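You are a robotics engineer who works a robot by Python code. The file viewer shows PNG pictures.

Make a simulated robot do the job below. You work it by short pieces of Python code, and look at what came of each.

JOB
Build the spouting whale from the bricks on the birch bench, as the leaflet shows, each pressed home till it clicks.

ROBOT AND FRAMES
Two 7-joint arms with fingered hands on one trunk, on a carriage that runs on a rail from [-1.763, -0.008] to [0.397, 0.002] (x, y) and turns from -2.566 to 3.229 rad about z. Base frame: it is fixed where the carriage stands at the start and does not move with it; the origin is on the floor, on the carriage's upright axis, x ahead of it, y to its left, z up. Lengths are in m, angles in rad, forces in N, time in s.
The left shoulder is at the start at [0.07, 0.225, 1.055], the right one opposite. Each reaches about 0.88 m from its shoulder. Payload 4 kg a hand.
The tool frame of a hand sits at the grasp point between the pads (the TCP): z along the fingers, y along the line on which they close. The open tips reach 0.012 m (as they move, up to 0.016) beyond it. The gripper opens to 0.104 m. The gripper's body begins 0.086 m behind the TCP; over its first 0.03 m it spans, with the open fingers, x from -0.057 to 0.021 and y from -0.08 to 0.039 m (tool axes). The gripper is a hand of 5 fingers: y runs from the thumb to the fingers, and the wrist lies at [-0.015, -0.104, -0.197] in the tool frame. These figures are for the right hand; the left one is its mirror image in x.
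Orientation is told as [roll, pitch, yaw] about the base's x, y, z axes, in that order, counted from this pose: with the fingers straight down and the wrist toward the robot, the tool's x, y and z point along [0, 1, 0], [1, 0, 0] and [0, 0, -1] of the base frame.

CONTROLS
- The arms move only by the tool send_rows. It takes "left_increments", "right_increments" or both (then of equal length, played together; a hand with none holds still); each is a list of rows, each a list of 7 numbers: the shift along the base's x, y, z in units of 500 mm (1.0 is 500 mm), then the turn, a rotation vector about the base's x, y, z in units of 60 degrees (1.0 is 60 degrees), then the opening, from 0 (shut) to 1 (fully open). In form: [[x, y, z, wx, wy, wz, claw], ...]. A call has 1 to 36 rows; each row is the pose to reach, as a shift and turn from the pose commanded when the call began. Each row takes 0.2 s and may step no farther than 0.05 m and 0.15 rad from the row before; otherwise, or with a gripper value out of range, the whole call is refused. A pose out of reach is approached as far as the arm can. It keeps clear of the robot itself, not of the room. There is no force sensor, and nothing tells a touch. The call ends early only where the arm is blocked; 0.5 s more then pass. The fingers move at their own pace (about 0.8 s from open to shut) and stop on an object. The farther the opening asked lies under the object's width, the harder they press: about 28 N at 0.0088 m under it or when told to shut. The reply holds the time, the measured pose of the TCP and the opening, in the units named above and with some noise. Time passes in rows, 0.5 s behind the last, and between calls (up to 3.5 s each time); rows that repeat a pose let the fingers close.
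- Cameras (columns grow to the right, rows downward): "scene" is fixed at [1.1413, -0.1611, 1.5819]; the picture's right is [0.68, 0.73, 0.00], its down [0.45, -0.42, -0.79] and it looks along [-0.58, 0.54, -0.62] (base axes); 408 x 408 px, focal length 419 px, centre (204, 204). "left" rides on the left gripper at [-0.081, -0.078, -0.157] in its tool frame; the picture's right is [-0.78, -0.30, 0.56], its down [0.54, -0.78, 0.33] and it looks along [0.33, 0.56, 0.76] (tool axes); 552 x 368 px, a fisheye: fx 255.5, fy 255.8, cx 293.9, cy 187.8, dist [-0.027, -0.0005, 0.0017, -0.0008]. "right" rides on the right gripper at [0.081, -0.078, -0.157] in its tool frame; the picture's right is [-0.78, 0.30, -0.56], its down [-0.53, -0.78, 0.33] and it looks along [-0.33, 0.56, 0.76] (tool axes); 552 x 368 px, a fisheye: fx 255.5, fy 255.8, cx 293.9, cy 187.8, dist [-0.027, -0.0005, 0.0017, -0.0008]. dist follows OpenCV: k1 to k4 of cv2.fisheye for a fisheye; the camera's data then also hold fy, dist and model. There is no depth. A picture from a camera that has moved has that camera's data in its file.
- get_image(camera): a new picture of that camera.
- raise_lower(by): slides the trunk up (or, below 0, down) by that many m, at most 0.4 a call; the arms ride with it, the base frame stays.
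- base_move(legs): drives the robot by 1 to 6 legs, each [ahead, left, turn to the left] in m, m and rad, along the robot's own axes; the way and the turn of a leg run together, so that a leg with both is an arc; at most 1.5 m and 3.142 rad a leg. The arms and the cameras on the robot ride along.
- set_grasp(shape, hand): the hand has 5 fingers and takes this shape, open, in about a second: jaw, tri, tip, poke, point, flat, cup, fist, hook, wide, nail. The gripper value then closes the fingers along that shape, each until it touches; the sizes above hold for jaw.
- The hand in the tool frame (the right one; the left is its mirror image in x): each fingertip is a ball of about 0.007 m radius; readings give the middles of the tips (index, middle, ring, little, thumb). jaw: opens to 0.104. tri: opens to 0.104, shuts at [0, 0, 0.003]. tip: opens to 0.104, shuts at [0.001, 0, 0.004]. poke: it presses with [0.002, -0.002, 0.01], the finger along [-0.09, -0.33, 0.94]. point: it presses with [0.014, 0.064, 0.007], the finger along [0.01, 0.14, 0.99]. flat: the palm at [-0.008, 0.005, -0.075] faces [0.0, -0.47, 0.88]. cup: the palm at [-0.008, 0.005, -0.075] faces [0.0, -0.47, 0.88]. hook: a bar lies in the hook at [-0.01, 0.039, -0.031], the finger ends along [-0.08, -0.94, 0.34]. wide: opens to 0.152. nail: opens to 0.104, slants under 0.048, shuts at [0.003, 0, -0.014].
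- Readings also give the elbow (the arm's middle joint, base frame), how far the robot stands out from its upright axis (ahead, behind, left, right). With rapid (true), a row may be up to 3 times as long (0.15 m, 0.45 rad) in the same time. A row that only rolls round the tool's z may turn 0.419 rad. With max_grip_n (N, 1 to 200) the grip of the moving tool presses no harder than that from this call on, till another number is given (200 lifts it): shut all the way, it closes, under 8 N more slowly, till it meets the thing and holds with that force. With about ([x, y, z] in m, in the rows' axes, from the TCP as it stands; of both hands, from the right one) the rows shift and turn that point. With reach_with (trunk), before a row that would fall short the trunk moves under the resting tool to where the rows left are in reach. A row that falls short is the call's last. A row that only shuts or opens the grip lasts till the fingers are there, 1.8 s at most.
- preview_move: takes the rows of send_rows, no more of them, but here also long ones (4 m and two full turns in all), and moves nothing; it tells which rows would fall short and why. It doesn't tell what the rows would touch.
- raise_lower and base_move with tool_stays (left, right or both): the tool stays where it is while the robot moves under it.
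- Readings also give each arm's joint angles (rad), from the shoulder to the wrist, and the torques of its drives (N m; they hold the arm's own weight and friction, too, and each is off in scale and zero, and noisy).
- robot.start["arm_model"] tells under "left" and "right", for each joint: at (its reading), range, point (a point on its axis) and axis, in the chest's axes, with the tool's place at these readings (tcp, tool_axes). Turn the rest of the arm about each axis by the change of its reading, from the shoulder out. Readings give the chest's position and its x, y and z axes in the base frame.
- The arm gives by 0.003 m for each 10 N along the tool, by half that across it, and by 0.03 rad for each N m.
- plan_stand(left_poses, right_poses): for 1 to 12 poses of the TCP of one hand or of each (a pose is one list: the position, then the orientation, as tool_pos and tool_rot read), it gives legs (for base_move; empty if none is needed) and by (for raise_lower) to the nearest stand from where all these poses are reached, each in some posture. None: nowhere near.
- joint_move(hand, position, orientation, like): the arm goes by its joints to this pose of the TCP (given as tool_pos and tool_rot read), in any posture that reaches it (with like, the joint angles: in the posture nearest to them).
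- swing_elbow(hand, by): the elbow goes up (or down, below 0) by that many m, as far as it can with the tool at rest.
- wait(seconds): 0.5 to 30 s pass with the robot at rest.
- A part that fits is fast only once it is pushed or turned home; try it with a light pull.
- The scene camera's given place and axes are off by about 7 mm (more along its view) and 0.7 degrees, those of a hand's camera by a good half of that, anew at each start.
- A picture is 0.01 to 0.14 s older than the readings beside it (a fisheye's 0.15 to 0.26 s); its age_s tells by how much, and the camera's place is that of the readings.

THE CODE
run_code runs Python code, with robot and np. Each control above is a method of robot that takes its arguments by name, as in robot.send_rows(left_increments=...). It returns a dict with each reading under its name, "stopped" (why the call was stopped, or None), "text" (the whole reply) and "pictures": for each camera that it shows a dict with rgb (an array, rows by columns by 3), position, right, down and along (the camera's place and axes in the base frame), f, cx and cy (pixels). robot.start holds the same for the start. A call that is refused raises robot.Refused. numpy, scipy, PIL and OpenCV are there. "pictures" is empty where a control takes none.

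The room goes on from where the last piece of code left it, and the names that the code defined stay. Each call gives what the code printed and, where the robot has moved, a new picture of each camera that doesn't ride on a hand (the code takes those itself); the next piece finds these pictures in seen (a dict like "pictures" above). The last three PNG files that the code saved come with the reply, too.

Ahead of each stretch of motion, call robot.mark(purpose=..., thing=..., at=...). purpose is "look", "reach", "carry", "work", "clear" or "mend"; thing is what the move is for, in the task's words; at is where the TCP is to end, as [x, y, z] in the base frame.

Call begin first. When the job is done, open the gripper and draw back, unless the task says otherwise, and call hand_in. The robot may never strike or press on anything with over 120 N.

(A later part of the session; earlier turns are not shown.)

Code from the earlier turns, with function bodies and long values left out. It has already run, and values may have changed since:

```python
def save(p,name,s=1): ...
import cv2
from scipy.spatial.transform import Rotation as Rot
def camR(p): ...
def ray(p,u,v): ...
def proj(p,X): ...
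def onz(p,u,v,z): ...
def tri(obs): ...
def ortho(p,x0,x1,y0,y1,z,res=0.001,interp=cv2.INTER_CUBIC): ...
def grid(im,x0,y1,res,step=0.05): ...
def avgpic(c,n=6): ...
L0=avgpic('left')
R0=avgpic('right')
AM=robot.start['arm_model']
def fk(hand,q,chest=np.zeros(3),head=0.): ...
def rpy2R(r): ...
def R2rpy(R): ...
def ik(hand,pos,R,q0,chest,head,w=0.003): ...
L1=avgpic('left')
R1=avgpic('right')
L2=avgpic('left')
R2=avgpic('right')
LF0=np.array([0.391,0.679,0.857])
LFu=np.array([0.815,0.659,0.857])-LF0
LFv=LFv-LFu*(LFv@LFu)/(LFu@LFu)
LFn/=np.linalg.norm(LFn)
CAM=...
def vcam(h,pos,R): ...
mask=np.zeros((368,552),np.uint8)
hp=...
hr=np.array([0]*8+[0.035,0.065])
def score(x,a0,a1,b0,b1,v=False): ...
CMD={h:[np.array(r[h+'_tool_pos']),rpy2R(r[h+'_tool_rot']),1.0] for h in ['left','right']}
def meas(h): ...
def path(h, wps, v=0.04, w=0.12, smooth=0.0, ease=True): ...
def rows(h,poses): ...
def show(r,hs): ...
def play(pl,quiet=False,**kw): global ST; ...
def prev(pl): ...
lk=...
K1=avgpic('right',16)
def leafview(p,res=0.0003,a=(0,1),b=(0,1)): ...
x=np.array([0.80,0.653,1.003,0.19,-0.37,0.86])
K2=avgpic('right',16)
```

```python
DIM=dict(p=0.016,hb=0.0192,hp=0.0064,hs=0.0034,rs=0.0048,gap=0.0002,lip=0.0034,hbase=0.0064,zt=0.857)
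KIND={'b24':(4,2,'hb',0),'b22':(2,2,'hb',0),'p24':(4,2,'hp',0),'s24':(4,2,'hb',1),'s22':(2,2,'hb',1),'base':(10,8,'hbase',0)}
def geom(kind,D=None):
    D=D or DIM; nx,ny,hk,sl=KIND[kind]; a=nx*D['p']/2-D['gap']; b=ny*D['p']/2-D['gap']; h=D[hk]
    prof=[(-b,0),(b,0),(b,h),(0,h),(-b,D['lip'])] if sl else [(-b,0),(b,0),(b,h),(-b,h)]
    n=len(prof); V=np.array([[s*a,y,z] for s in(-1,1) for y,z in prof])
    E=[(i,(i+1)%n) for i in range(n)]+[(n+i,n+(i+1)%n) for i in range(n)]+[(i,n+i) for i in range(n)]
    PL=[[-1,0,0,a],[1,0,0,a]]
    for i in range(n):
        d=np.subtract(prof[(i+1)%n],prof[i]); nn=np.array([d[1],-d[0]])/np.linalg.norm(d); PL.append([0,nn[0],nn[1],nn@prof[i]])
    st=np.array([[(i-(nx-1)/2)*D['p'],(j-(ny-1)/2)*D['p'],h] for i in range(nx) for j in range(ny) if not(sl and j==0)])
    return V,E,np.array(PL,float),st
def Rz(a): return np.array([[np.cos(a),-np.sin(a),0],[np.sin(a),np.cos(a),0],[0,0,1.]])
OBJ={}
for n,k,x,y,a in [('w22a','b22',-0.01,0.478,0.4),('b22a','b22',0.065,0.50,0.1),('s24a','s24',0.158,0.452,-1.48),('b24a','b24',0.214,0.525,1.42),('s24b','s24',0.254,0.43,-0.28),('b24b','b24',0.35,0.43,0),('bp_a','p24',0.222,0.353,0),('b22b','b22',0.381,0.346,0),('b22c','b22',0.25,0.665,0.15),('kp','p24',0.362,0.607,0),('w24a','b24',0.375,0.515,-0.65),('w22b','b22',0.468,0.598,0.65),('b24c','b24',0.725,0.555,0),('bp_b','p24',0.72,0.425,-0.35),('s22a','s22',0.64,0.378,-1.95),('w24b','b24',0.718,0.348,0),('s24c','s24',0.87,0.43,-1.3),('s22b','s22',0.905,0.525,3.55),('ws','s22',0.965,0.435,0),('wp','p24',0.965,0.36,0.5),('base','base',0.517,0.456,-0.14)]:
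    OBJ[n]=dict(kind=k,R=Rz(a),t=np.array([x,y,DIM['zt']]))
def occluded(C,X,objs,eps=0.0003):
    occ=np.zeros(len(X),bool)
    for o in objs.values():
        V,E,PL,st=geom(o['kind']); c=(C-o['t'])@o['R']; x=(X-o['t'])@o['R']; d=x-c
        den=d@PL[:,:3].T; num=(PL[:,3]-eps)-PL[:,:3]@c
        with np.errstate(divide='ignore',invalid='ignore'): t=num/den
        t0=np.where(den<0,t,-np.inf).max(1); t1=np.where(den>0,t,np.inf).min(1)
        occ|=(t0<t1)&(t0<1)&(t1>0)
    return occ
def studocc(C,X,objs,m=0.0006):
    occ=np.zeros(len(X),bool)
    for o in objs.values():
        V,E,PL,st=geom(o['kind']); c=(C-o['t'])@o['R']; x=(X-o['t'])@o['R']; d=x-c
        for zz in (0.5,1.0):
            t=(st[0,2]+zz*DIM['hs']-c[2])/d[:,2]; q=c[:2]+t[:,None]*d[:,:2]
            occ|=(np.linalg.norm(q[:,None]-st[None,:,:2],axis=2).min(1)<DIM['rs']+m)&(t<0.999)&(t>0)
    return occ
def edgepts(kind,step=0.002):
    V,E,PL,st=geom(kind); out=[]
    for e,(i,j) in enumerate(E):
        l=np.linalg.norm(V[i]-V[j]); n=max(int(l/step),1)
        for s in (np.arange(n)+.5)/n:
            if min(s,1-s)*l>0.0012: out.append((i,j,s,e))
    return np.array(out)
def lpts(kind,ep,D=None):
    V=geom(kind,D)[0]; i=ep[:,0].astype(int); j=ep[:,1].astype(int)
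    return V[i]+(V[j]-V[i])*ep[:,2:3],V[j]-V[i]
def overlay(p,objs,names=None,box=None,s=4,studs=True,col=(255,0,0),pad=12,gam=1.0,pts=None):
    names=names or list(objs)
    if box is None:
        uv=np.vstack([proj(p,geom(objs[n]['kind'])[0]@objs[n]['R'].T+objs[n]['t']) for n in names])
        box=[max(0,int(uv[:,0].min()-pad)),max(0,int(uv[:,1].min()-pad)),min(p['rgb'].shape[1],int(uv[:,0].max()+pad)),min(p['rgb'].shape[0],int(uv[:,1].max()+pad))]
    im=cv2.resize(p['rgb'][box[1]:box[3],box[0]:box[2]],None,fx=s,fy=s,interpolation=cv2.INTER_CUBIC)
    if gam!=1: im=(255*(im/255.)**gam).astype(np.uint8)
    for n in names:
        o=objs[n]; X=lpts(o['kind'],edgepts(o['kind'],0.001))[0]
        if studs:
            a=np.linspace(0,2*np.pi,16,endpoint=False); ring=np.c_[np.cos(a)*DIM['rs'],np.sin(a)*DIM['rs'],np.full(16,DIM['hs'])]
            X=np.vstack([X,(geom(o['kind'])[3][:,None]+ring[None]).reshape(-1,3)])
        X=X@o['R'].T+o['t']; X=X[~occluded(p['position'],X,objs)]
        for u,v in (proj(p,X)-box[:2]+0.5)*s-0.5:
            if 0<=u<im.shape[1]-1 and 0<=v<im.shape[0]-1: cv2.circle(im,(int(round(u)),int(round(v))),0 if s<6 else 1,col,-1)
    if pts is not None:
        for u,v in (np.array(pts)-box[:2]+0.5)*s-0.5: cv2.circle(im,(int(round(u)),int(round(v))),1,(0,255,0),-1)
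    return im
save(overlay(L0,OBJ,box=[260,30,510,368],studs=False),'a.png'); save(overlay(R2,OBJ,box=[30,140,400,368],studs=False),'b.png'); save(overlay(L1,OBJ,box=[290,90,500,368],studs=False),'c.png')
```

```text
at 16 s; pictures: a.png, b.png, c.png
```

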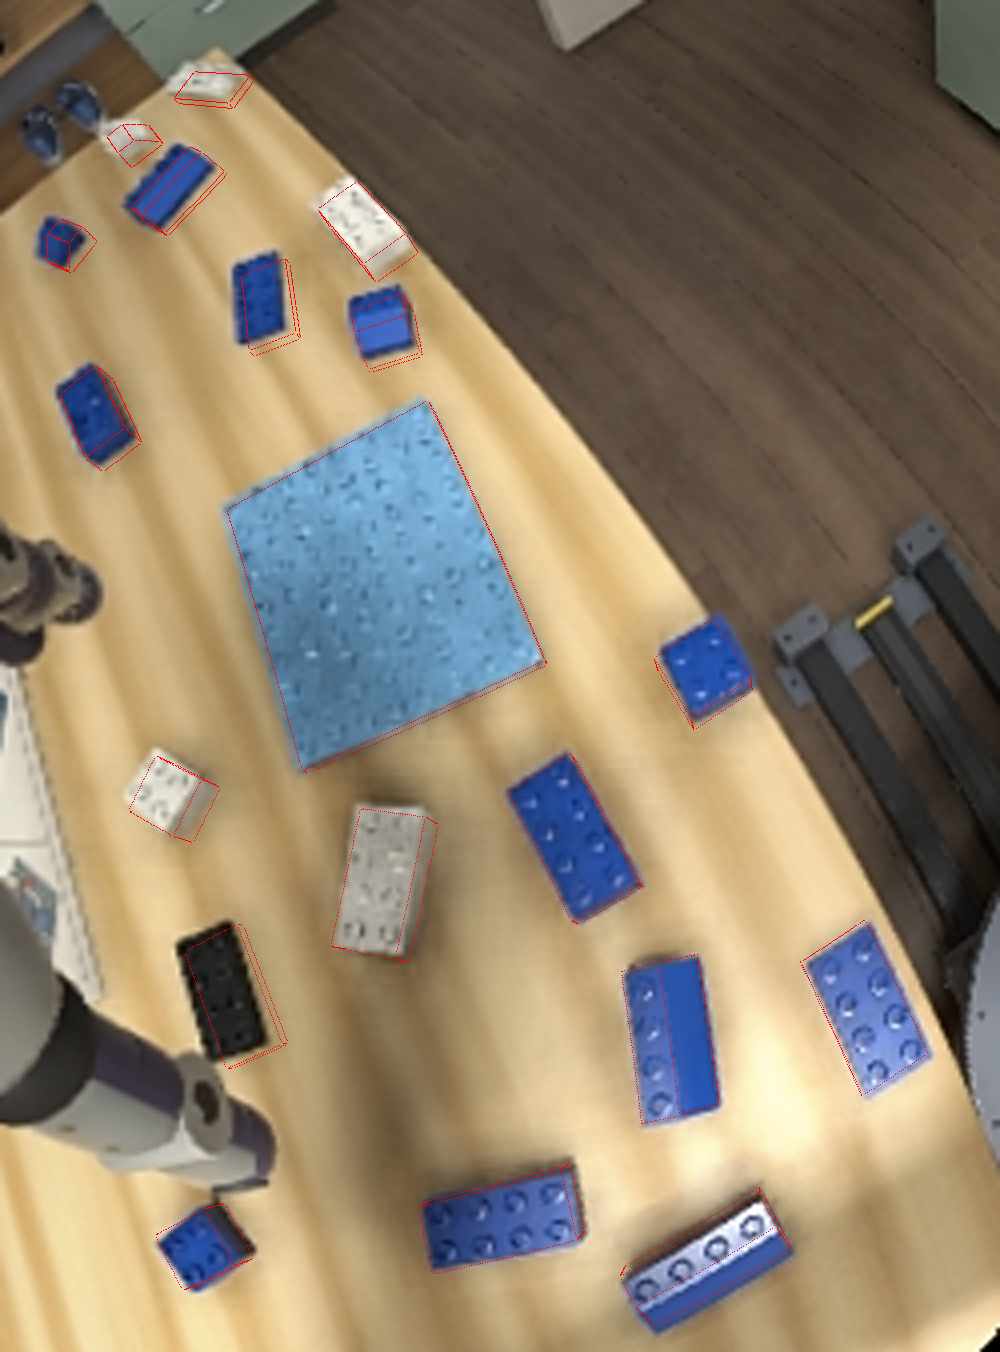

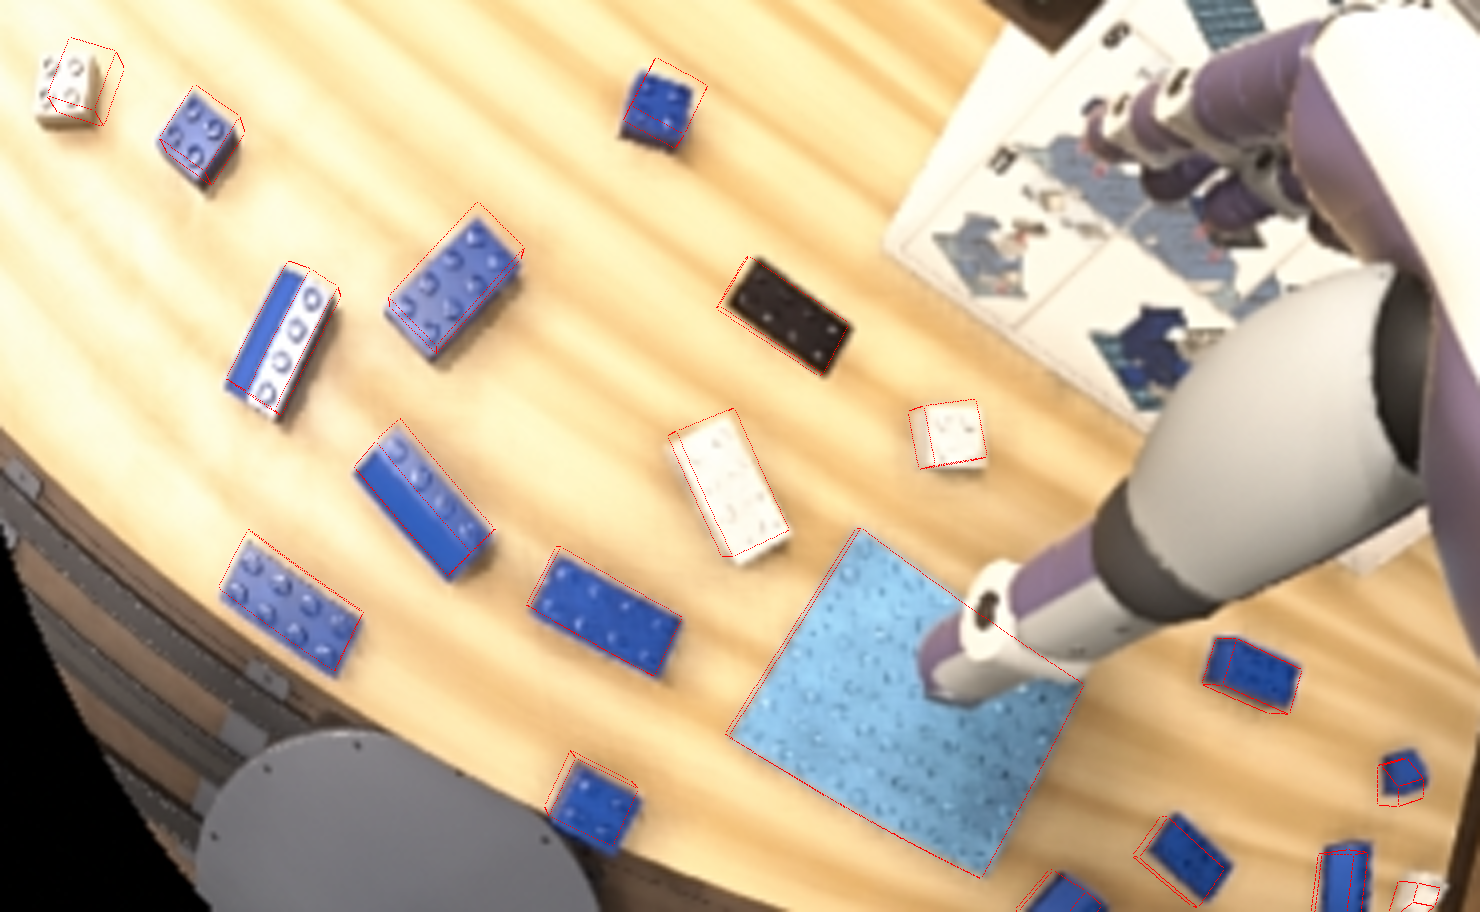

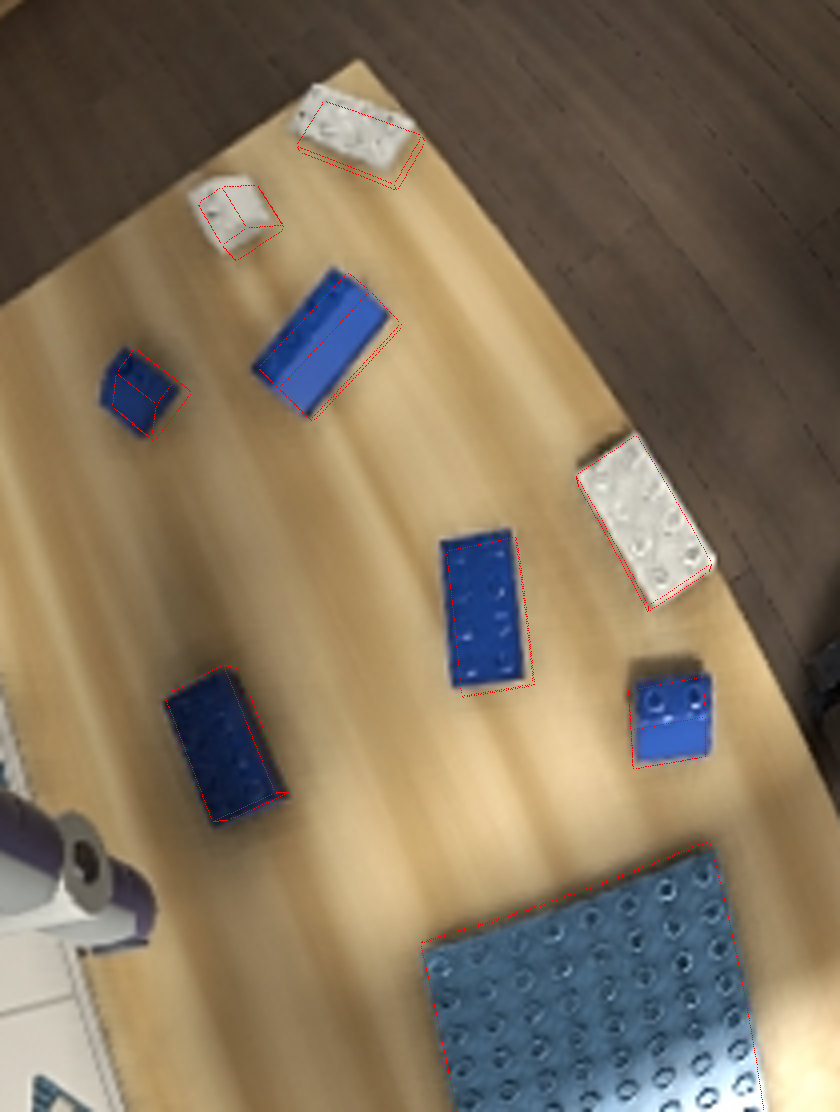

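```python
def expm(v): return Rot.from_rotvec(v).as_matrix()
def logm(R): return Rot.from_matrix(R).as_rotvec()
CAM['right']=(np.array([0.081,-0.078,-0.157]),CAM['right'][1]); CAM['left']=(np.array([-0.081,-0.078,-0.157]),CAM['left'][1])
for h in CAM:
    U,_,Vt=np.linalg.svd(CAM[h][1]); CAM[h]=(CAM[h][0],U@Vt)
HE={'left':np.zeros(6),'right':np.zeros(6)}
G={n:dict(R=o['R'].copy(),t=o['t'].copy(),table=True) for n,o in OBJ.items()}
ITEM={n:(o['kind'],n,np.eye(3),np.zeros(3)) for n,o in OBJ.items()}
def objs_of(items): return {n:dict(kind=k,R=G[g]['R']@Rl,t=G[g]['t']+G[g]['R']@tl) for n,(k,g,Rl,tl) in items.items()}
MASK={'right':mask.copy()}
ml=np.zeros((368,552),np.uint8); cv2.circle(ml,(294,188),272,1,-1)
cv2.fillPoly(ml,[(np.array([(580,345),(540,315),(440,285),(380,290),(170,480),(40,490),(40,736),(330,736),(400,585),(560,640),(650,668),(670,620),(570,550),(480,440),(450,425),(550,400)])/2).astype(np.int32)],0)
MASK['left']=ml
def mkview(pic,hand,mask=None,items=None,name=''):
    U,_,Vt=np.linalg.svd(camR(pic)); Rt=U@Vt@CAM[hand][1].T; pt=pic['position']-Rt@CAM[hand][0]
    return dict(pic=pic,hand=hand,Rt=Rt,pt=pt,d=np.zeros(6),mask=MASK[hand] if mask is None else mask,items=dict(items or ITEM),name=name,meas=[],sig=(0.0007,0.001))
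def vtool(v): return v['pt']+v['d'][:3],expm(v['d'][3:])@v['Rt']
def cam(v):
    h=v['hand']; pt,Rt=vtool(v); Rc=Rt@expm(HE[h][3:])@CAM[h][1]
    p=dict(v['pic']); p.update(position=pt+Rt@(CAM[h][0]+HE[h][:3]),right=Rc[:,0],down=Rc[:,1],along=Rc[:,2]); return p
def feat(v):
    if 'F' not in v:
        im=v['pic']['rgb'].astype(np.float32)
        Y=im.mean(2); v['F']=np.dstack([0.6*Y,1.0*(im[...,2]-im[...,0])]).astype(np.float32)
    return v['F']
def measure(v,names=None,rng=3.0,thr=5.,step=0.002):
    p=cam(v); objs=objs_of(v['items']); F=feat(v); C=p['position']; out=[m for m in v['meas'] if names is not None and m['name'] not in names]
    near=objs
    for n in (names or objs):
        o=objs[n]; uvc=proj(p,o['t'])
        if not(-60<uvc[0]<610 and -60<uvc[1]<430) or (o['t']-C)@p['along']<0.02: continue
        near={k:q for k,q in objs.items() if np.linalg.norm(q['t'][:2]-o['t'][:2])<0.16}
        ep=edgepts(o['kind'],step); x,dx=lpts(o['kind'],ep); X=x@o['R'].T+o['t']; dX=dx@o['R'].T; dX/=np.linalg.norm(dX,axis=1)[:,None]
        uv=proj(p,X); tg=proj(p,X+dX*1e-4)-uv; ln=np.linalg.norm(tg,axis=1); tg/=ln[:,None]; nr=np.c_[-tg[:,1],tg[:,0]]
        V,E,PL,st=geom(o['kind']); cl=(C-o['t'])@o['R']; front=PL[:,:3]@cl>PL[:,3]
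        on=np.abs(x@PL[:,:3].T-PL[:,3])<1e-6; nf=(on&front).sum(1)
        vis=(nf>0)&~occluded(C,X,{k:q for k,q in near.items() if k!=n},eps=-0.0003)
        ok=vis&~studocc(C,X,near)&(ln*1e4>0.25*255/np.linalg.norm(X-C,axis=1))
        ui=np.clip(np.round(uv).astype(int),0,[551,367]); ok&=(v['mask'][ui[:,1],ui[:,0]]>0)&(uv[:,0]>3)&(uv[:,0]<548)&(uv[:,1]>3)&(uv[:,1]<364)
        dd=uv[:,None]-uv[None]; close=(np.abs((dd*nr[:,None]).sum(2))<2.6)&(np.abs((dd*tg[:,None]).sum(2))<1.5)&(ep[:,3][:,None]!=ep[:,3][None])&vis[None]
        ok&=~(close.any(1)&(nf==2))
        idx=np.where(ok)[0]
        if len(idx)==0: continue
        ss=np.arange(-rng-1,rng+1.01,0.25); tt=np.arange(-1.5,1.6,0.75)
        Q=(uv[idx,None,None]+ss[None,:,None,None]*nr[idx,None,None]+tt[None,None,:,None]*tg[idx,None,None]).astype(np.float32)
        pr=cv2.remap(F,Q[...,0].reshape(len(idx),-1),Q[...,1].reshape(len(idx),-1),cv2.INTER_CUBIC).reshape(len(idx),len(ss),len(tt),2).mean(2)
        gr=np.linalg.norm(pr[:,6:]-pr[:,:-6],axis=2)/1.5; sc=ss[3:-3]
        pk=(gr[:,1:-1]>=gr[:,:-2])&(gr[:,1:-1]>gr[:,2:]); val=gr[:,1:-1]*pk*np.exp(-0.5*(sc[1:-1]/(0.8*rng))**2)
        k=val.argmax(1)+1; r_=np.arange(len(idx)); a,b,c=gr[r_,k-1],gr[r_,k],gr[r_,k+1]
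        off=sc[k]+0.25*0.5*(a-c)/np.minimum(a-2*b+c,-1e-6); good=(val.max(1)>0)&(b>thr)
        idx=idx[good]
        if len(idx): out.append(dict(name=n,ep=ep[idx],n=nr[idx],m=uv[idx]+nr[idx]*off[good,None],w=np.minimum(b[good]/25,1)*np.minimum(ln[idx]*1e4*step/2.5,1)**.5*np.where(nf[idx]==2,0.7,1)))
    v['meas']=out
def solve(views,groups,he=(),dims=(),vd=True,it=3,verbose=True,sig=0.5,cov=False):
    # groups: {key:'planar'|'full'|(sigma6 array)}
    ix={};n=0
    for h in he: ix['he',h]=n;n+=6
    if vd:
        for i,v in enumerate(views): ix['v',i]=n;n+=6
    for g in groups: ix['g',g]=n;n+=6
    for d in dims: ix['d',d]=n;n+=1
    start={g:(G[g]['R'].copy(),G[g]['t'].copy()) for g in groups}
    for _ in range(it):
        A=np.zeros((n,n));b=np.zeros(n);stat=[]
        def prior(i,val,s):
            s=np.asarray(s,float); k=np.arange(i,i+len(s)); A[k,k]+=1/s**2; b[k]-=val/s**2
        for h in he: prior(ix['he',h],HE[h],[0.004]*3+[0.007]*3)
        for d in dims: prior(ix['d',d],np.zeros(1),[0.003])
        for g,md in groups.items():
            if isinstance(md,str): prior(ix['g',g],np.zeros(6),[.05,.05,1e-7,1e-6,1e-6,.5] if md=='planar' else [.02,.02,.02,.2,.2,.2])
            else: prior(ix['g',g],np.r_[G[g]['t']-G[g].get('t0',start[g][1]),logm(G[g]['R']@G[g].get('R0',start[g][0]).T)],md)
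        for i,v in enumerate(views):
            if vd: prior(ix['v',i],v['d'],[v['sig'][0]]*3+[v['sig'][1]]*3)
            p=cam(v);C=p['position'];pt,Rt=vtool(v);rs=[]
            for m in v['meas']:
                k,g,Rl,tl=v['items'][m['name']]; Rg,tg=G[g]['R'],G[g]['t']
                x=lpts(k,m['ep'])[0]; X=(x@Rl.T+tl)@Rg.T+tg; uv=proj(p,X); r=((uv-m['m'])*m['n']).sum(1)
                gx=np.stack([((proj(p,X+e*1e-5)-uv)*m['n']).sum(1)/1e-5 for e in np.eye(3)],1)
                cols=[];J=[]
                if ('he',v['hand']) in ix: cols+=range(ix['he',v['hand']],ix['he',v['hand']]+6);J+=[-gx@Rt,-np.cross(X-C,gx)@Rt]
                if vd: cols+=range(ix['v',i],ix['v',i]+6);J+=[-gx,-np.cross(X-pt,gx)]
                if g in groups: cols+=range(ix['g',g],ix['g',g]+6);J+=[gx,np.cross(X-tg,gx)]
                for d in dims:
                    cols.append(ix['d',d])
                    if d=='zt': J.append(gx[:,2:3]*(1. if G[g].get('table') else 0.))
                    else:
                        D=dict(DIM);D[d]+=1e-4; J.append((((lpts(k,m['ep'],D)[0]-x)/1e-4@(Rg@Rl).T)*gx).sum(1)[:,None])
                rs.append(r)
                if not cols: continue
                J=np.hstack(J); w=m['w']**2/sig**2/(1+(r/(0.6*sig))**2)**1.0
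                A[np.ix_(cols,cols)]+=J.T@(J*w[:,None]); b[cols]-=J.T@(w*r)
            stat.append(np.concatenate(rs) if rs else np.zeros(1))
        s=np.sqrt(np.diag(A)); dx=np.linalg.solve(A/s/s[:,None],b/s)/s
        for h in he: HE[h]+=dx[ix['he',h]:][:6]
        if vd:
            for i,v in enumerate(views): v['d']=v['d']+dx[ix['v',i]:][:6]
        for g in groups:
            d=dx[ix['g',g]:][:6]; G[g]['t']=G[g]['t']+d[:3]; G[g]['R']=expm(d[3:])@G[g]['R']
        for d in dims:
            DIM[d]+=dx[ix['d',d]]
            if d=='zt':
                for g in G.values():
                    if g.get('table'): g['t']=g['t']+[0,0,dx[ix['d',d]]]
    Cv=np.linalg.inv(A/s/s[:,None])/s/s[:,None]; sdv=np.sqrt(np.diag(Cv))
    if verbose:
        for v,r in zip(views,stat): print(' ',v['name'],len(r),'med|r| %.2f'%np.median(np.abs(r)),'d',np.round(v['d']*1000,1))
        for h in he: print(' HE',h,np.round(HE[h]*1000,1),'+-',np.round(sdv[ix['he',h]:][:6]*1000,1))
        for d in dims: print(' ',d,round(DIM[d]*1000,2),'+-',round(sdv[ix['d',d]]*1000,2))
    return {g:sdv[ix['g',g]:][:6] for g in groups}
def yaw(R): return np.arctan2(R[1,0],R[0,0])
VW=[mkview(p,h,name=n) for p,h,n in [(L0,'left','L0'),(L1,'left','L1'),(L2,'left','L2'),(R0,'right','R0'),(R1,'right','R1'),(R2,'right','R2'),(K1,'right','K1'),(K2,'right','K2')]]
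for n,(x,y,a) in {'w22a':(-0.016,0.468,0.72),'bp_b':(0.724,0.429,-0.35),'wp':(0.974,0.361,0.5),'ws':(0.971,0.436,0),'kp':(0.366,0.609,0),'s22b':(0.907,0.528,3.55)}.items(): G[n]['t'][:2]=x,y;G[n]['R']=Rz(a)
import time;t0=time.time()
for rng in [4,4,3,3,2,2,1.5]:
    for v in VW: measure(v,rng=rng)
    solve(VW,{g:'planar' for g in G},he=('left','right'),dims=('zt',) if rng>2 else ('zt','hb','hp','hbase','gap'),sig=max(0.5,rng/2),verbose=rng==1.5)
print(time.time()-t0)
for g in G: print(g,G[g]['t'],round(yaw(G[g]['R']),3))
def ov(v,**k): return overlay(cam(v),objs_of(v['items']),**k)
save(ov(VW[0],box=[260,30,510,368],studs=False),'a.png'); save(ov(VW[5],box=[30,140,400,368],studs=False),'b.png'); save(ov(VW[1],box=[290,90,500,368],studs=False),'c.png')
```

```text
L0 1798 med|r| 0.15 d [ 0.4 -0.8  0.4 -0.  -0.4  0.2]
  L1 848 med|r| 0.13 d [-0.2  0.3 -0.7  0.3  0.3  0. ]
  L2 1040 med|r| 0.18 d [-0.3 -0.2  0.1 -0.  -0.3 -0.2]
  R0 939 med|r| 0.23 d [-1.3  0.8  0.1  0.8  0.1  2.7]
  R1 362 med|r| 0.22 d [ 0.8 -0.3  0.  -0.1 -0.5 -0.6]
  R2 1588 med|r| 0.14 d [ 0.7 -0.2 -0.4 -0.2 -0.6 -2.3]
  K1 107 med|r| 0.30 d [ 0.1 -0.1  0.7 -0.2 -0.4 -0. ]
  K2 52 med|r| 0.14 d [-0.2  0.6 -0.3  0.2  0.1  0.1]
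 HE left [-6.5  1.1  6.7  0.2 -6.  -0.5] +- [1.  1.  1.6 1.4 1.8 1.7]
 HE right [ 3.1 -9.9  0.5 -4.8 -0.8  6.9] +- [1.  1.1 1.6 1.8 1.3 1.6]
  zt 861.25 +- 1.77
  hb 18.19 +- 0.33
  hp 5.37 +- 0.51
  hbase 5.19 +- 0.55
  gap 0.62 +- 0.06
16.003475189208984
w22a [-0.0135  0.4617  0.8613] 0.675
b22a [0.0669 0.4888 0.8613] -0.008
s24a [0.1583 0.441  0.8613] -1.462
b24a [0.2157 0.5105 0.8613] 1.362
s24b [0.254  0.419  0.8613] -0.276
b24b [0.3497 0.4194 0.8613] 0.028
bp_a [0.2221 0.3425 0.8613] 0.002
b22b [0.3809 0.3344 0.8613] -0.072
b22c [0.2506 0.647  0.8613] 0.343
kp [0.3653 0.5983 0.8613] -0.069
w24a [0.3751 0.5015 0.8613] -0.574
w22b [0.4683 0.5851 0.8613] 0.504
b24c [0.7212 0.5435 0.8613] 0.021
bp_b [0.7238 0.4173 0.8613] -0.38
s22a [0.6415 0.3671 0.8613] -2.018
w24b [0.717  0.339  0.8613] 0.029
s24c [0.8698 0.4235 0.8613] -1.217
s22b [0.9029 0.5175 0.8613] -2.732
ws [0.9651 0.429  0.8613] -0.067
wp [0.971  0.3506 0.8613] 0.462
base [0.5154 0.4463 0.8613] -0.137
at 16 s; pictures: a.png, b.png, c.png
```

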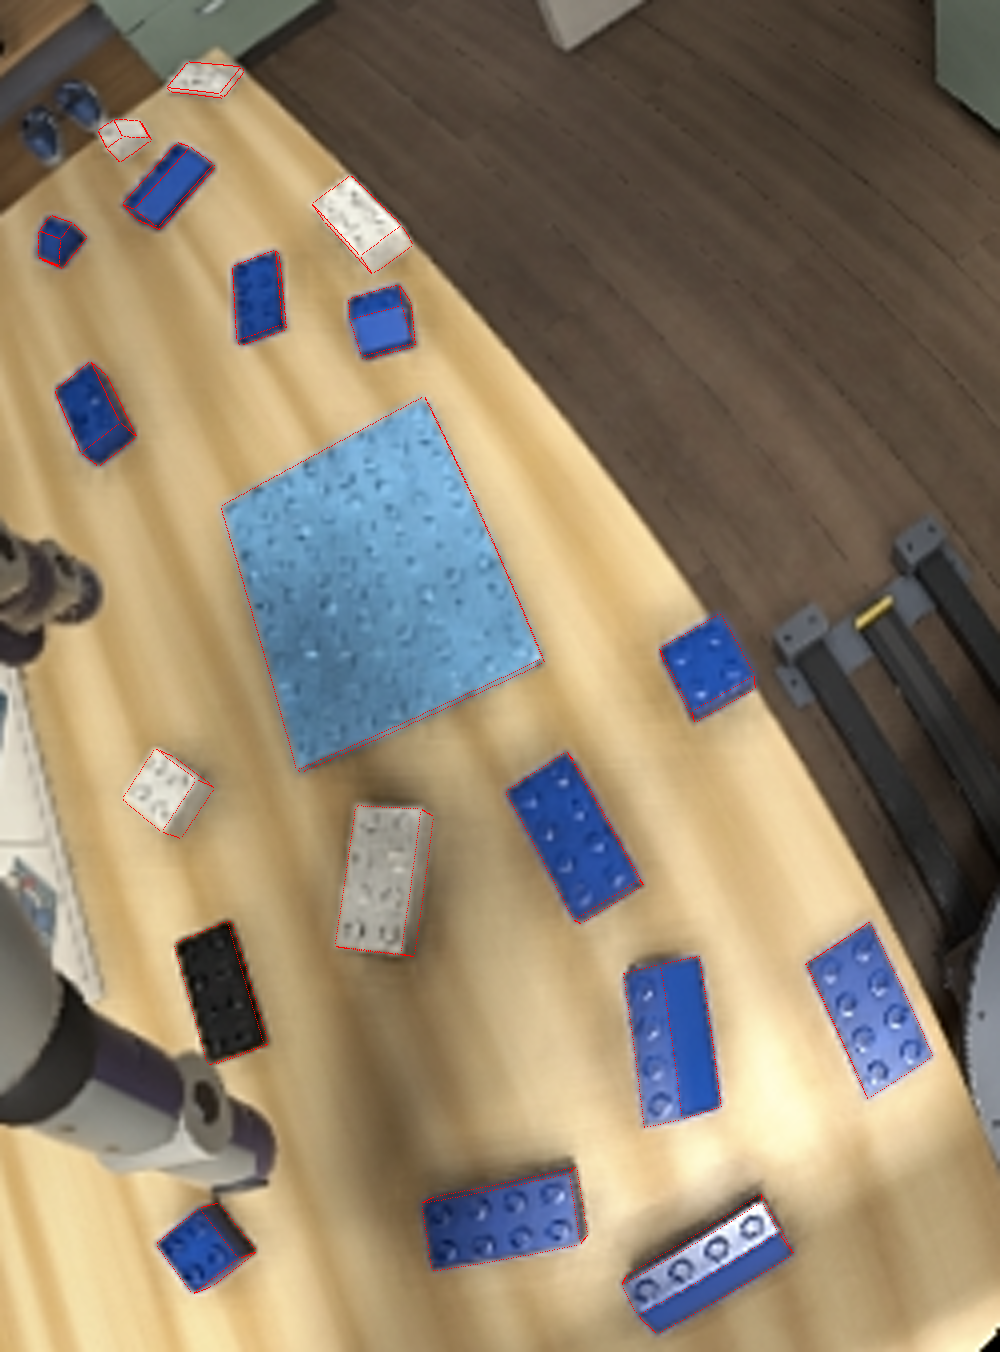

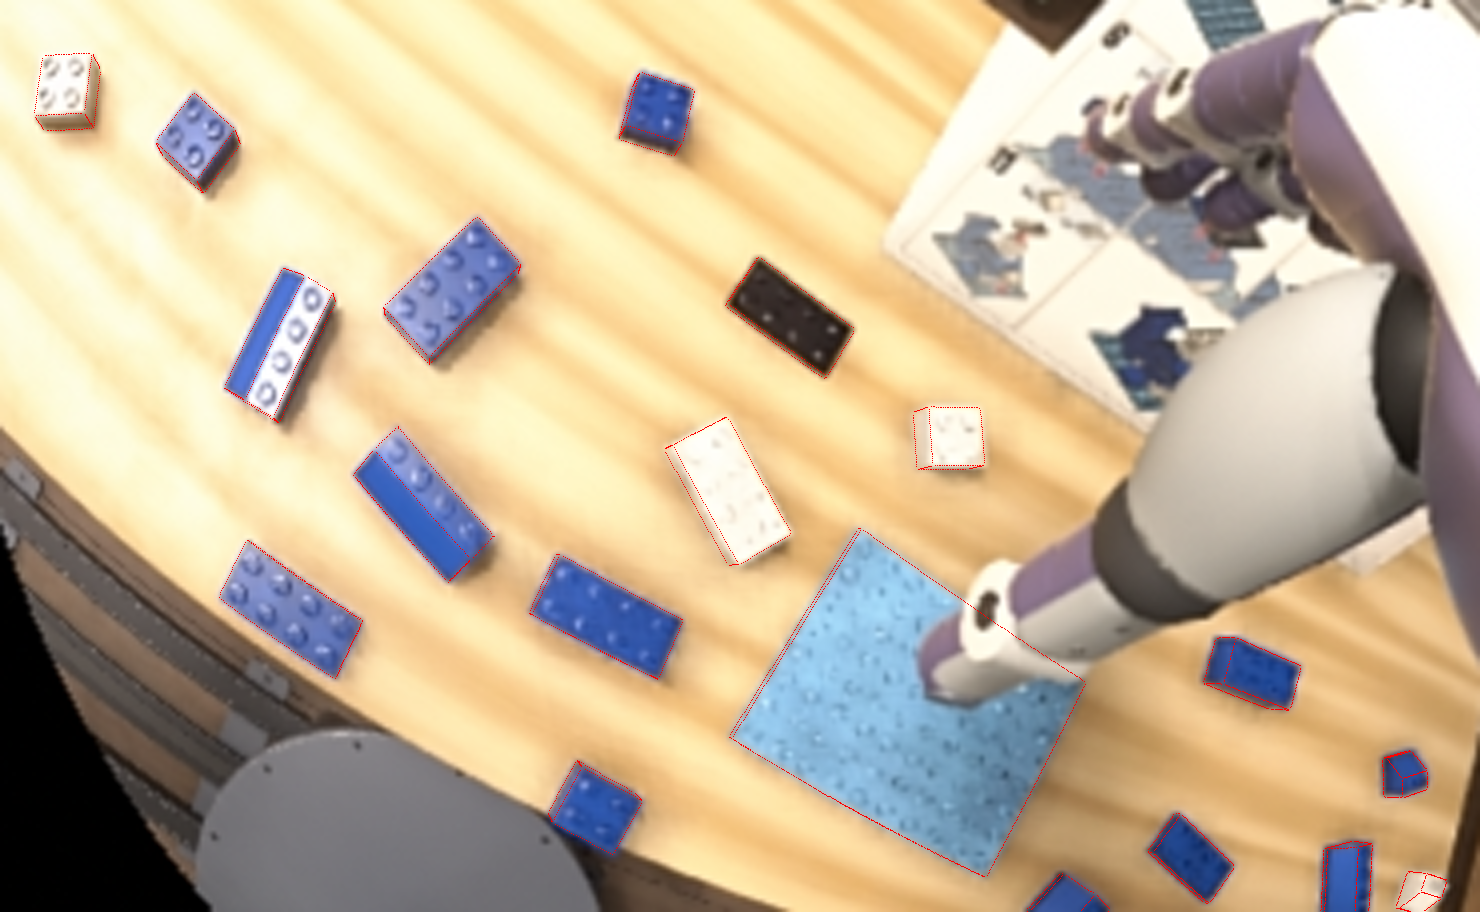

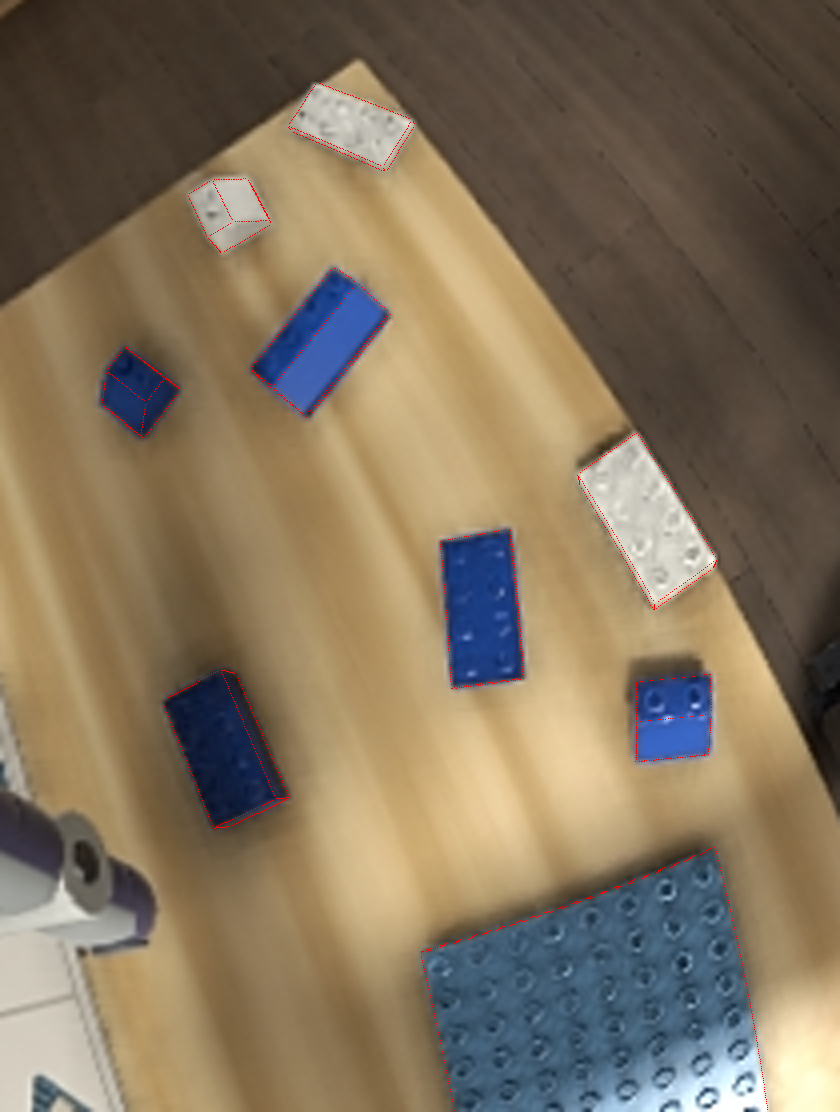

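```python
def TR(psi,tilt=0.): return rpy2R([0,0,psi])@expm([0,tilt,0])
g=G['w24b']; tgt=g['t']+[0,0,0.075]
robot.mark(purpose="reach",thing="white 2x4 brick",at=list(g['t']+[0,0,0.015]))
ST=robot.set_grasp(shape='tri',hand='right'); print(ST['right_fingertips'],ST['right_gripper_width'])
pl={'right':path('right',[(tgt+[0.005,0.03,0.02],TR(1.55),0.62),(tgt,TR(yaw(g['R'])+np.pi/2),0.58)],smooth=1)}
print(robot.preview_move(right_increments=rows('right',pl['right']))['text'])
play(pl); print(ST['right_fingertips'])
p=avgpic('right'); save(p,'k.png',2)
v=mkview(p,'right',name='r3'); print(v['pt']-meas('right')[0],logm(v['Rt']@meas('right')[1].T))
```

```text
[[0.0091, 0.0581, 0.0025], [-0.0093, 0.0586, 0.0034], [-0.0251, -0.0069, -0.0513], [-0.0367, -0.0085, -0.057], [0.0006, -0.0596, 0.0024]] 0.1019
right hand would fall short: row 3, 4, 10, 11 (row 3: joint 3, 5 at its end (1 is at the shoulder); short by 0.026 m and 0.07 rad; another posture of the arm reaches the last pose; with reach_with the robot looks for a place from which the rows are in reach)
right fingertips at the last pose, as now bent (base frame): [[0.704, 0.398, 0.934], [0.722, 0.399, 0.933], [0.74, 0.334, 0.989], [0.752, 0.332, 0.994], [0.717, 0.281, 0.935]]
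right t 18.2 pos [0.7884 0.6154 0.9974] err mm [ 71.4 276.4  61.1] rot err mrad [ 365.   47. -608.] w 0.0966 q [ 1.87  1.02 -2.54  1.84 -2.87  0.98 -0.87] elb [0.89 0.28 1.36]
[[0.0093, 0.0537, 0.004], [-0.0086, 0.0543, 0.0038], [-0.0248, -0.007, -0.0559], [-0.0357, -0.008, -0.0623], [-0.0001, -0.0504, 0.0035]]
[0.0012 0.0008 0.0003] [-0.0007 -0.0027  0.0007]
at 18 s; pictures: scene, k.png
```

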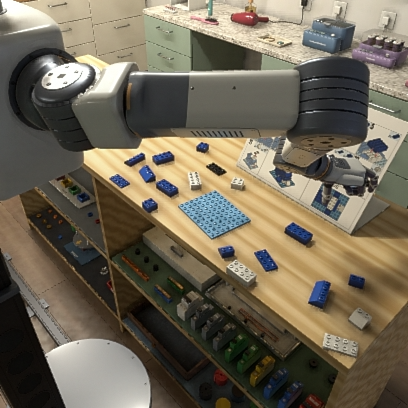

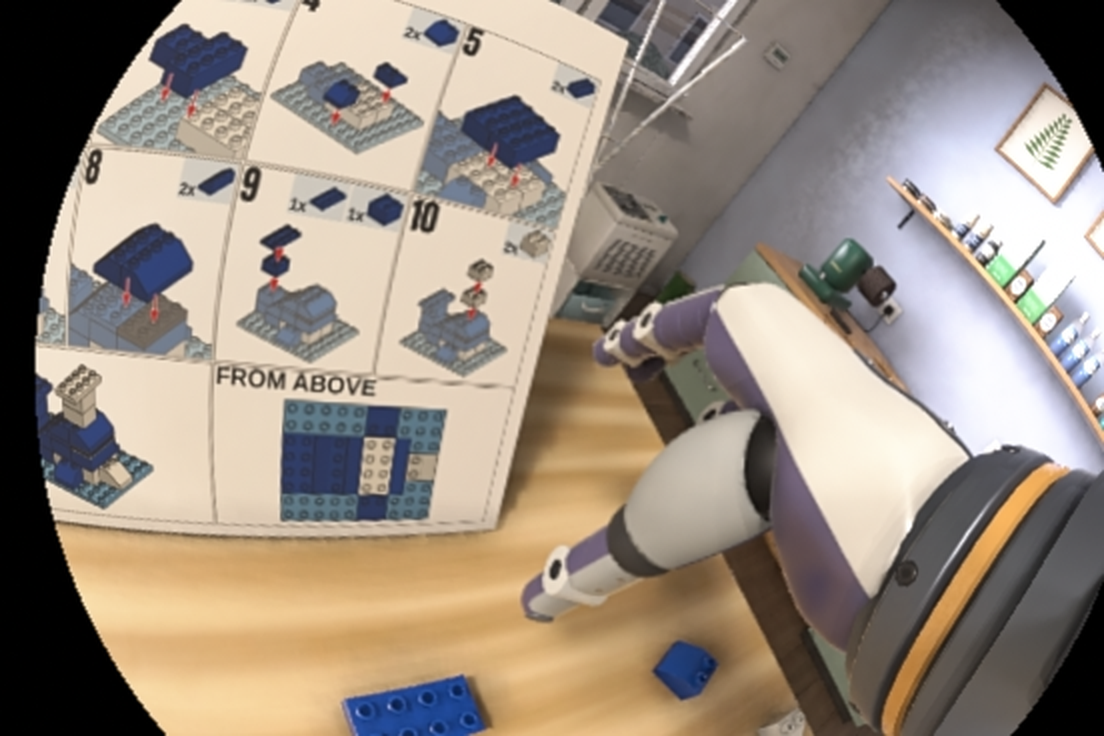

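```python
print(ST['text'])
CH=np.array([0.389,0.001,1.313]);HD=1.609
def family(hand,pos,R,n=60,seed=0,ch=None,hd=None):
    ch=CH if ch is None else ch; hd=HD if hd is None else hd
    rg=np.array(AM[hand]['range']); rs=np.random.RandomState(seed); out=[]
    for i in range(n):
        q,e,m=ik(hand,np.array(pos),R,rg[:,0]+rs.rand(7)*(rg[:,1]-rg[:,0]),ch,hd,w=0.0005)
        if e<5e-4: out.append(np.r_[q,m,fk(hand,q,ch,hd)[2][3]])
    out=np.array(out).reshape(-1,11); out=out[np.lexsort((out[:,2],np.sign(out[:,5])))]
    keep=[]
    for o in out:
        if all(np.abs(o[:7]-k[:7]).max()>0.45 for k in keep): keep.append(o)
    return np.round(np.array(keep),2)
for pos,R in [meas('right'),([0.717,0.339,0.88],TR(1.6)),([0.717,0.339,0.88],TR(0.03)),([0.53,0.43,0.89],TR(1.43)),([0.53,0.43,0.89],TR(-0.14)),([0.53,0.4,0.89],TR(3.0)),([0.97,0.35,0.87],TR(0.46))]:
    print(pos,R2rpy(R));print(family('right',pos,R,30))
```

```text
time_s: 18.2
left_tool_pos: [-0.0985, 0.3131, 1.1412]
left_tool_rot: [-0.001, 0.0, 1.609]
left_gripper_width: 0.1037
left_shape: jaw
left_fingertips: [[-0.0056, 0.0583, 0.0031], [0.0115, 0.0588, 0.0044], [0.0274, 0.06, 0.0006], [0.0431, 0.0571, -0.0189], [0.0, -0.0585, 0.0023]]
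left_joint angles: [-0.384, 0.831, 1.047, 2.292, 1.234, -1.726, 0.049]
left_joint torques: [2.31, 11.8, 4.96, 2.72, 0.0, 0.67, 0.13]
left_elbow: [-0.097, -0.0202, 1.1121]
right_tool_pos: [0.7884, 0.6154, 0.9974]
right_tool_rot: [0.149, -0.331, 0.96]
right_gripper_width: 0.0966
right_shape: tri
right_fingertips: [[0.0093, 0.0537, 0.004], [-0.0086, 0.0543, 0.0038], [-0.0248, -0.007, -0.0559], [-0.0357, -0.008, -0.0623], [-0.0001, -0.0504, 0.0035]]
right_joint angles: [1.871, 1.021, -2.538, 1.84, -2.873, 0.983, -0.867]
right_joint torques: [13.87, -1.84, 5.56, -1.37, -0.59, 0.24, -0.02]
right_elbow: [0.8896, 0.2767, 1.3566]
right hand out of reach, approached as far as the arm can: row 3 (row 3: joint 3, 5 at its end (1 is at the shoulder); short by 0.032 m and 0.087 rad)
right joints allow a turn about the tool's z of: [4.887, 0.0]
trunk travel left (down, up): [-0.81, 0.13]
robot x, y, heading: [0.3876, -0.0011, 1.609]
stands out: [0.657, 0.228, 2.375, 0.589]
chest position: [0.39, 0.0024, 1.3176]
chest axes: [[-0.0387, 0.9993, 0.0001], [-0.9993, -0.0387, 0.0006], [0.0006, 0.0, 1.0]]
[0.7884 0.6154 0.9974] [ 0.149 -0.331  0.96 ]
[[ 1.34  1.2  -1.8   1.84  0.25 -1.06  1.91  0.67  0.92  0.23  1.28]
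 [ 0.93  1.19 -1.3   1.84  0.22 -1.1   1.74  0.67  0.92  0.21  1.23]
 [ 0.5   1.08 -0.74  1.84  0.17 -1.14  1.49  0.67  0.9   0.19  1.17]
 [ 0.2   0.55 -0.03  1.84 -0.   -1.19  0.84  0.67  0.79  0.16  1.03]
 [ 0.28  0.08  0.35  1.84 -0.15 -1.15  0.29  0.48  0.64  0.19  0.99]
 [-1.15  2.22  0.42  1.84  0.29 -0.94  2.41  0.    0.87  0.29  1.38]
 [ 0.62 -0.4   0.91  1.84 -0.27 -1.02 -0.4   0.    0.49  0.27  1.06]
 [ 1.85  1.05 -2.48  1.84 -2.86  0.99 -0.92  0.    0.89  0.27  1.35]]
[0.717, 0.339, 0.88] [0.  0.  1.6]
[[ 0.44  1.52 -1.43  2.29 -0.11 -0.78  1.65  0.22  0.95  0.11  1.28]
 [-0.77  1.25 -0.07  2.29  0.1  -0.78  1.18  0.22  0.94  0.03  1.22]
 [-0.7   0.62  0.21  2.29  0.41 -0.96  0.34  0.22  0.82 -0.07  1.09]
 [-0.33 -0.21  0.64  2.29  0.42 -1.38 -0.62  0.19  0.56 -0.02  0.99]
 [ 1.29 -0.4   2.31  2.29 -0.23 -1.58 -2.26  0.    0.48  0.38  1.21]
 [ 2.97  1.64  2.34  2.29 -0.08 -0.78  1.59  0.    0.95  0.1   1.27]
 [-0.77  0.95  0.08  2.29 -2.86  0.84 -2.39  0.    0.89 -0.03  1.16]
 [-0.69  0.58  0.23  2.29 -2.72  0.98 -2.86  0.14  0.81 -0.08  1.08]
 [ 1.38 -0.31  2.41  2.29  2.86  1.55  0.75  0.    0.51  0.39  1.24]]
[0.717, 0.339, 0.88] [0.   0.   0.03]
[[ 1.11  1.05 -1.93  2.19  0.75 -1.77  2.94  0.06  0.89  0.25  1.22]
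 [ 0.33  1.01 -1.02  2.19  0.44 -2.01  2.58  0.    0.89  0.16  1.13]
 [-0.24  0.27 -0.12  2.19 -0.44 -2.01  1.58  0.    0.7   0.03  0.99]
 [-0.18 -0.4   0.29  2.19 -0.9  -1.55  1.01  0.    0.49  0.04  1.  ]
 [ 1.61  0.8  -2.57  2.19 -2.19  1.46  0.07  0.    0.84  0.33  1.31]
 [ 1.    1.06 -1.81  2.19 -2.43  1.81 -0.24  0.2   0.89  0.24  1.21]
 [ 0.33  1.01 -1.02  2.19 -2.7   2.01 -0.56  0.    0.89  0.16  1.13]
 [-0.24  0.27 -0.12  2.19  2.7   2.01 -1.56  0.    0.7   0.03  0.99]
 [-0.22 -0.22  0.17  2.19  2.33  1.7  -2.    0.18  0.54  0.02  0.98]]
[0.53, 0.43, 0.89] [0.   0.   1.43]
[[ 1.2   0.77 -2.    2.17  0.28 -1.39  1.95  0.34  0.83  0.32  1.21]
 [ 0.44  0.76 -1.12  2.17  0.08 -1.5   1.38  0.34  0.83  0.21  1.08]
 [-0.04  0.38 -0.52  2.17 -0.15 -1.48  0.79  0.34  0.73  0.09  0.99]
 [-0.21 -0.09 -0.19  2.17 -0.32 -1.36  0.28  0.31  0.58  0.03  0.98]
 [ 1.19  0.77 -1.98  2.17 -2.86  1.4  -1.2   0.    0.83  0.32  1.21]
 [-0.18  0.04 -0.27  2.17  2.86  1.4  -2.73  0.    0.62  0.04  0.98]]
[0.53, 0.43, 0.89] [ 0.    0.   -0.14]
[[ 0.1  -0.38 -0.19  1.74 -1.06 -2.01  1.6   0.    0.48  0.13  1.  ]
 [ 1.74  0.04 -2.56  1.74 -1.39  1.21  0.11  0.    0.6   0.42  1.36]
 [ 1.08  0.44 -1.66  1.74 -2.08  2.01 -0.02  0.    0.73  0.36  1.16]
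 [ 0.1  -0.38 -0.19  1.74  2.08  2.01 -1.54  0.    0.48  0.13  1.  ]]
[0.53, 0.4, 0.89] [0. 0. 3.]
[[ 1.04  1.04 -1.67  1.99  1.42 -0.6  -0.56  0.52  0.89  0.25  1.22]
 [ 0.31  0.88 -0.75  1.99  1.25 -1.05 -0.71  0.52  0.86  0.17  1.1 ]
 [ 0.03  0.45 -0.21  1.99  1.   -1.52 -0.94  0.49  0.75  0.11  1.  ]
 [ 1.21  1.03 -1.89  1.99 -1.68  0.5   2.6   0.4   0.89  0.27  1.24]
 [ 0.81  1.04 -1.39  1.99 -1.76  0.72  2.54  0.46  0.89  0.23  1.19]
 [ 0.25  0.84 -0.66  1.99 -1.92  1.11  2.41  0.52  0.85  0.16  1.09]]
[0.97, 0.35, 0.87] [0.   0.   0.46]
[[ 0.47  1.62 -1.37  1.88  0.41 -0.91  2.17  0.64  0.95  0.1   1.31]
 [-0.69  0.95  0.35  1.88  0.32 -1.16  1.42  0.46  0.89 -0.02  1.15]
 [-0.06  0.11  0.87  1.88 -0.08 -1.3   0.32  0.51  0.66  0.07  0.98]
 [ 0.3  -0.11  1.21  1.88 -0.25 -1.23 -0.15  0.29  0.59  0.19  0.99]
 [ 0.96 -0.14  1.83  1.88 -0.4  -1.   -0.87  0.26  0.57  0.35  1.11]
 [ 2.97  1.49  2.38  1.88  0.4  -0.89  2.23  0.    0.95  0.11  1.32]
 [ 0.72  1.62 -1.61  1.88 -2.73  0.91 -0.99  0.13  0.95  0.09  1.31]
 [-0.62  0.83  0.39  1.88 -2.86  1.2  -1.86  0.    0.87 -0.03  1.12]
 [ 0.4  -0.14  1.3   1.88  2.86  1.2   2.89  0.    0.58  0.22  1.  ]
 [ 0.97 -0.14  1.84  1.88  2.74  1.    2.26  0.12  0.57  0.35  1.12]
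 [ 1.38  0.07  2.23  1.88  2.77  0.81  1.68  0.09  0.64  0.41  1.24]]
at 18 s; pictures: none, as the robot has not moved
```

```python
CMD['right']=[*meas('right'),0.9]
q0=np.array(ST['right_joint angles'])
def jsim(qa,qb,hand='right'):
    for s in np.linspace(0,1,11):
        p,R,pts=fk(hand,qa+s*(qb-qa),CH,HD); H=p+hp@R.T
        print(round(s,1),p,'leaf %.3f'%(((H-LF0)@LFn-hr).min()),'tab %.3f'%((H[:,2]-hr).min()-0.86))
qb=ik('right',tgt,TR(1.6),np.array([0.3,1.4,-1.2,2.29,-0.1,-0.8,1.6]),CH,HD);print(qb)
jsim(q0,qb[0])
for pos,R in [([0.72,0.543,0.87],TR(3.16)),([0.72,0.543,0.87],TR(0.02)),([0.724,0.417,0.87],TR(2.76)),([0.903,0.517,0.87],TR(3.55)),([0.903,0.517,0.87],TR(0.41)),([0.965,0.43,0.87],TR(-0.07)),([0.87,0.42,0.87],TR(1.92))]:
    f=family('right',pos,R,24); print(pos,R2rpy(R));print(f[f[:,5]<0] if len(f) else f)
```

```text
(array([ 0.3027,  1.6572, -1.1922,  2.4305,  0.0488, -0.7842,  1.5752]), np.float64(2.3300488875727807e-05), np.float64(0.08279906577789253))
0.0 [0.7886 0.6144 0.9924] leaf 0.055 tab 0.091
0.1 [0.7178 0.551  0.9282] leaf 0.068 tab 0.022
0.2 [0.6498 0.4974 0.9073] leaf 0.106 tab -0.029
0.3 [0.5993 0.4632 0.9163] leaf 0.154 tab -0.019
0.4 [0.574  0.4481 0.9378] leaf 0.199 tab -0.000
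0.5 [0.5737 0.4446 0.9575] leaf 0.214 tab 0.031
0.6 [0.5927 0.4432 0.9679] leaf 0.223 tab 0.064
0.7 [0.6231 0.4354 0.9674] leaf 0.235 tab 0.077
0.8 [0.6574 0.4165 0.9588] leaf 0.216 tab 0.061
0.9 [0.6898 0.3843 0.9468] leaf 0.215 tab 0.058
1.0 [0.717  0.339  0.9362] leaf 0.245 tab 0.065
[0.72, 0.543, 0.87] [ 0.      0.     -3.1232]
[[ 0.53  0.67 -0.34  1.12  1.38 -1.56 -1.6   0.44  0.81  0.24  1.09]
 [ 0.5   0.37  0.18  1.12  0.87 -1.85 -1.73  0.16  0.73  0.25  1.05]
 [ 1.1  -0.13  1.59  1.12 -0.85 -1.86 -2.59  0.15  0.57  0.38  1.16]
 [ 1.52  0.06  2.41  1.12 -1.64 -1.39 -2.75  0.15  0.63  0.42  1.28]]
[0.72, 0.543, 0.87] [0.   0.   0.02]
[[ 0.61  0.63 -0.85  1.5   0.3  -1.9   2.1   0.1   0.79  0.26  1.09]
 [ 0.36  0.23 -0.2   1.5  -0.38 -1.88  1.58  0.12  0.68  0.22  1.01]
 [ 0.44 -0.33  0.47  1.5  -1.07 -1.48  1.13  0.07  0.5   0.23  1.03]]
[0.724, 0.417, 0.87] [0.   0.   2.76]
[[-0.12  1.06 -0.21  1.76  1.58 -1.01 -1.11  0.76  0.91  0.09  1.14]
 [-0.12  0.63  0.19  1.76  1.24 -1.46 -1.18  0.55  0.81  0.07  1.04]
 [ 0.96 -0.32  1.65  1.76 -0.63 -2.   -2.61  0.    0.51  0.34  1.12]
 [ 1.53 -0.06  2.33  1.76 -1.23 -1.48 -3.    0.    0.59  0.42  1.28]]
[0.903, 0.517, 0.87] [ 0.      0.     -2.7332]
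[]
[0.903, 0.517, 0.87] [0.   0.   0.41]
[[ 0.46  1.12 -0.84  1.56  0.48 -1.3   1.74  0.71  0.91  0.17  1.17]
 [ 0.19  0.31  0.33  1.56 -0.25 -1.41  0.84  0.6   0.72  0.16  1.  ]
 [ 0.55 -0.17  0.98  1.56 -0.7  -1.11  0.25  0.23  0.56  0.26  1.03]
 [ 1.05 -0.3   1.66  1.56 -0.94 -0.71 -0.21  0.1   0.52  0.36  1.15]]
[0.965, 0.43, 0.87] [ 0.    0.   -0.07]
[[ 0.42  1.29 -0.93  1.6   0.67 -1.41  2.15  0.59  0.93  0.15  1.22]
 [-0.    1.01 -0.2   1.6   0.37 -1.59  1.85  0.42  0.9   0.11  1.13]
 [ 0.02  0.54  0.28  1.6  -0.12 -1.65  1.36  0.36  0.79  0.11  1.02]
 [ 0.43 -0.04  0.94  1.6  -0.79 -1.31  0.7   0.36  0.61  0.23  1.01]
 [ 1.03 -0.2   1.68  1.6  -1.2  -0.76  0.29  0.2   0.55  0.36  1.14]
 [ 1.7   0.23  2.57  1.6   1.54 -0.09  3.    0.    0.69  0.41  1.34]]
[0.87, 0.42, 0.87] [0.   0.   1.92]
[[ 0.44  1.57 -1.24  1.7   1.95 -0.15 -0.61  0.81  0.95  0.11  1.3 ]
 [-0.01  1.57 -0.79  1.7   1.95 -0.15 -0.6   0.81  0.95  0.11  1.3 ]
 [-0.98  1.93 -0.17  1.7  -1.71 -0.26 -2.93  0.08  0.93  0.2   1.36]
 [-0.91  1.77 -0.09  1.7  -2.17 -0.11 -2.6   0.24  0.94  0.16  1.34]
 [-0.36  0.71  0.44  1.7   1.15 -1.07 -0.64  0.79  0.84  0.02  1.07]
 [ 0.29  0.05  1.1   1.7   0.4  -1.75 -1.31  0.26  0.64  0.19  0.99]
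 [ 1.05 -0.03  1.85  1.7  -0.45 -1.73 -2.12  0.28  0.61  0.37  1.14]
 [ 2.95  1.57  2.53  1.7   1.94 -0.15 -0.6   0.02  0.95  0.11  1.3 ]]
at 18 s; pictures: none, as the robot has not moved
```

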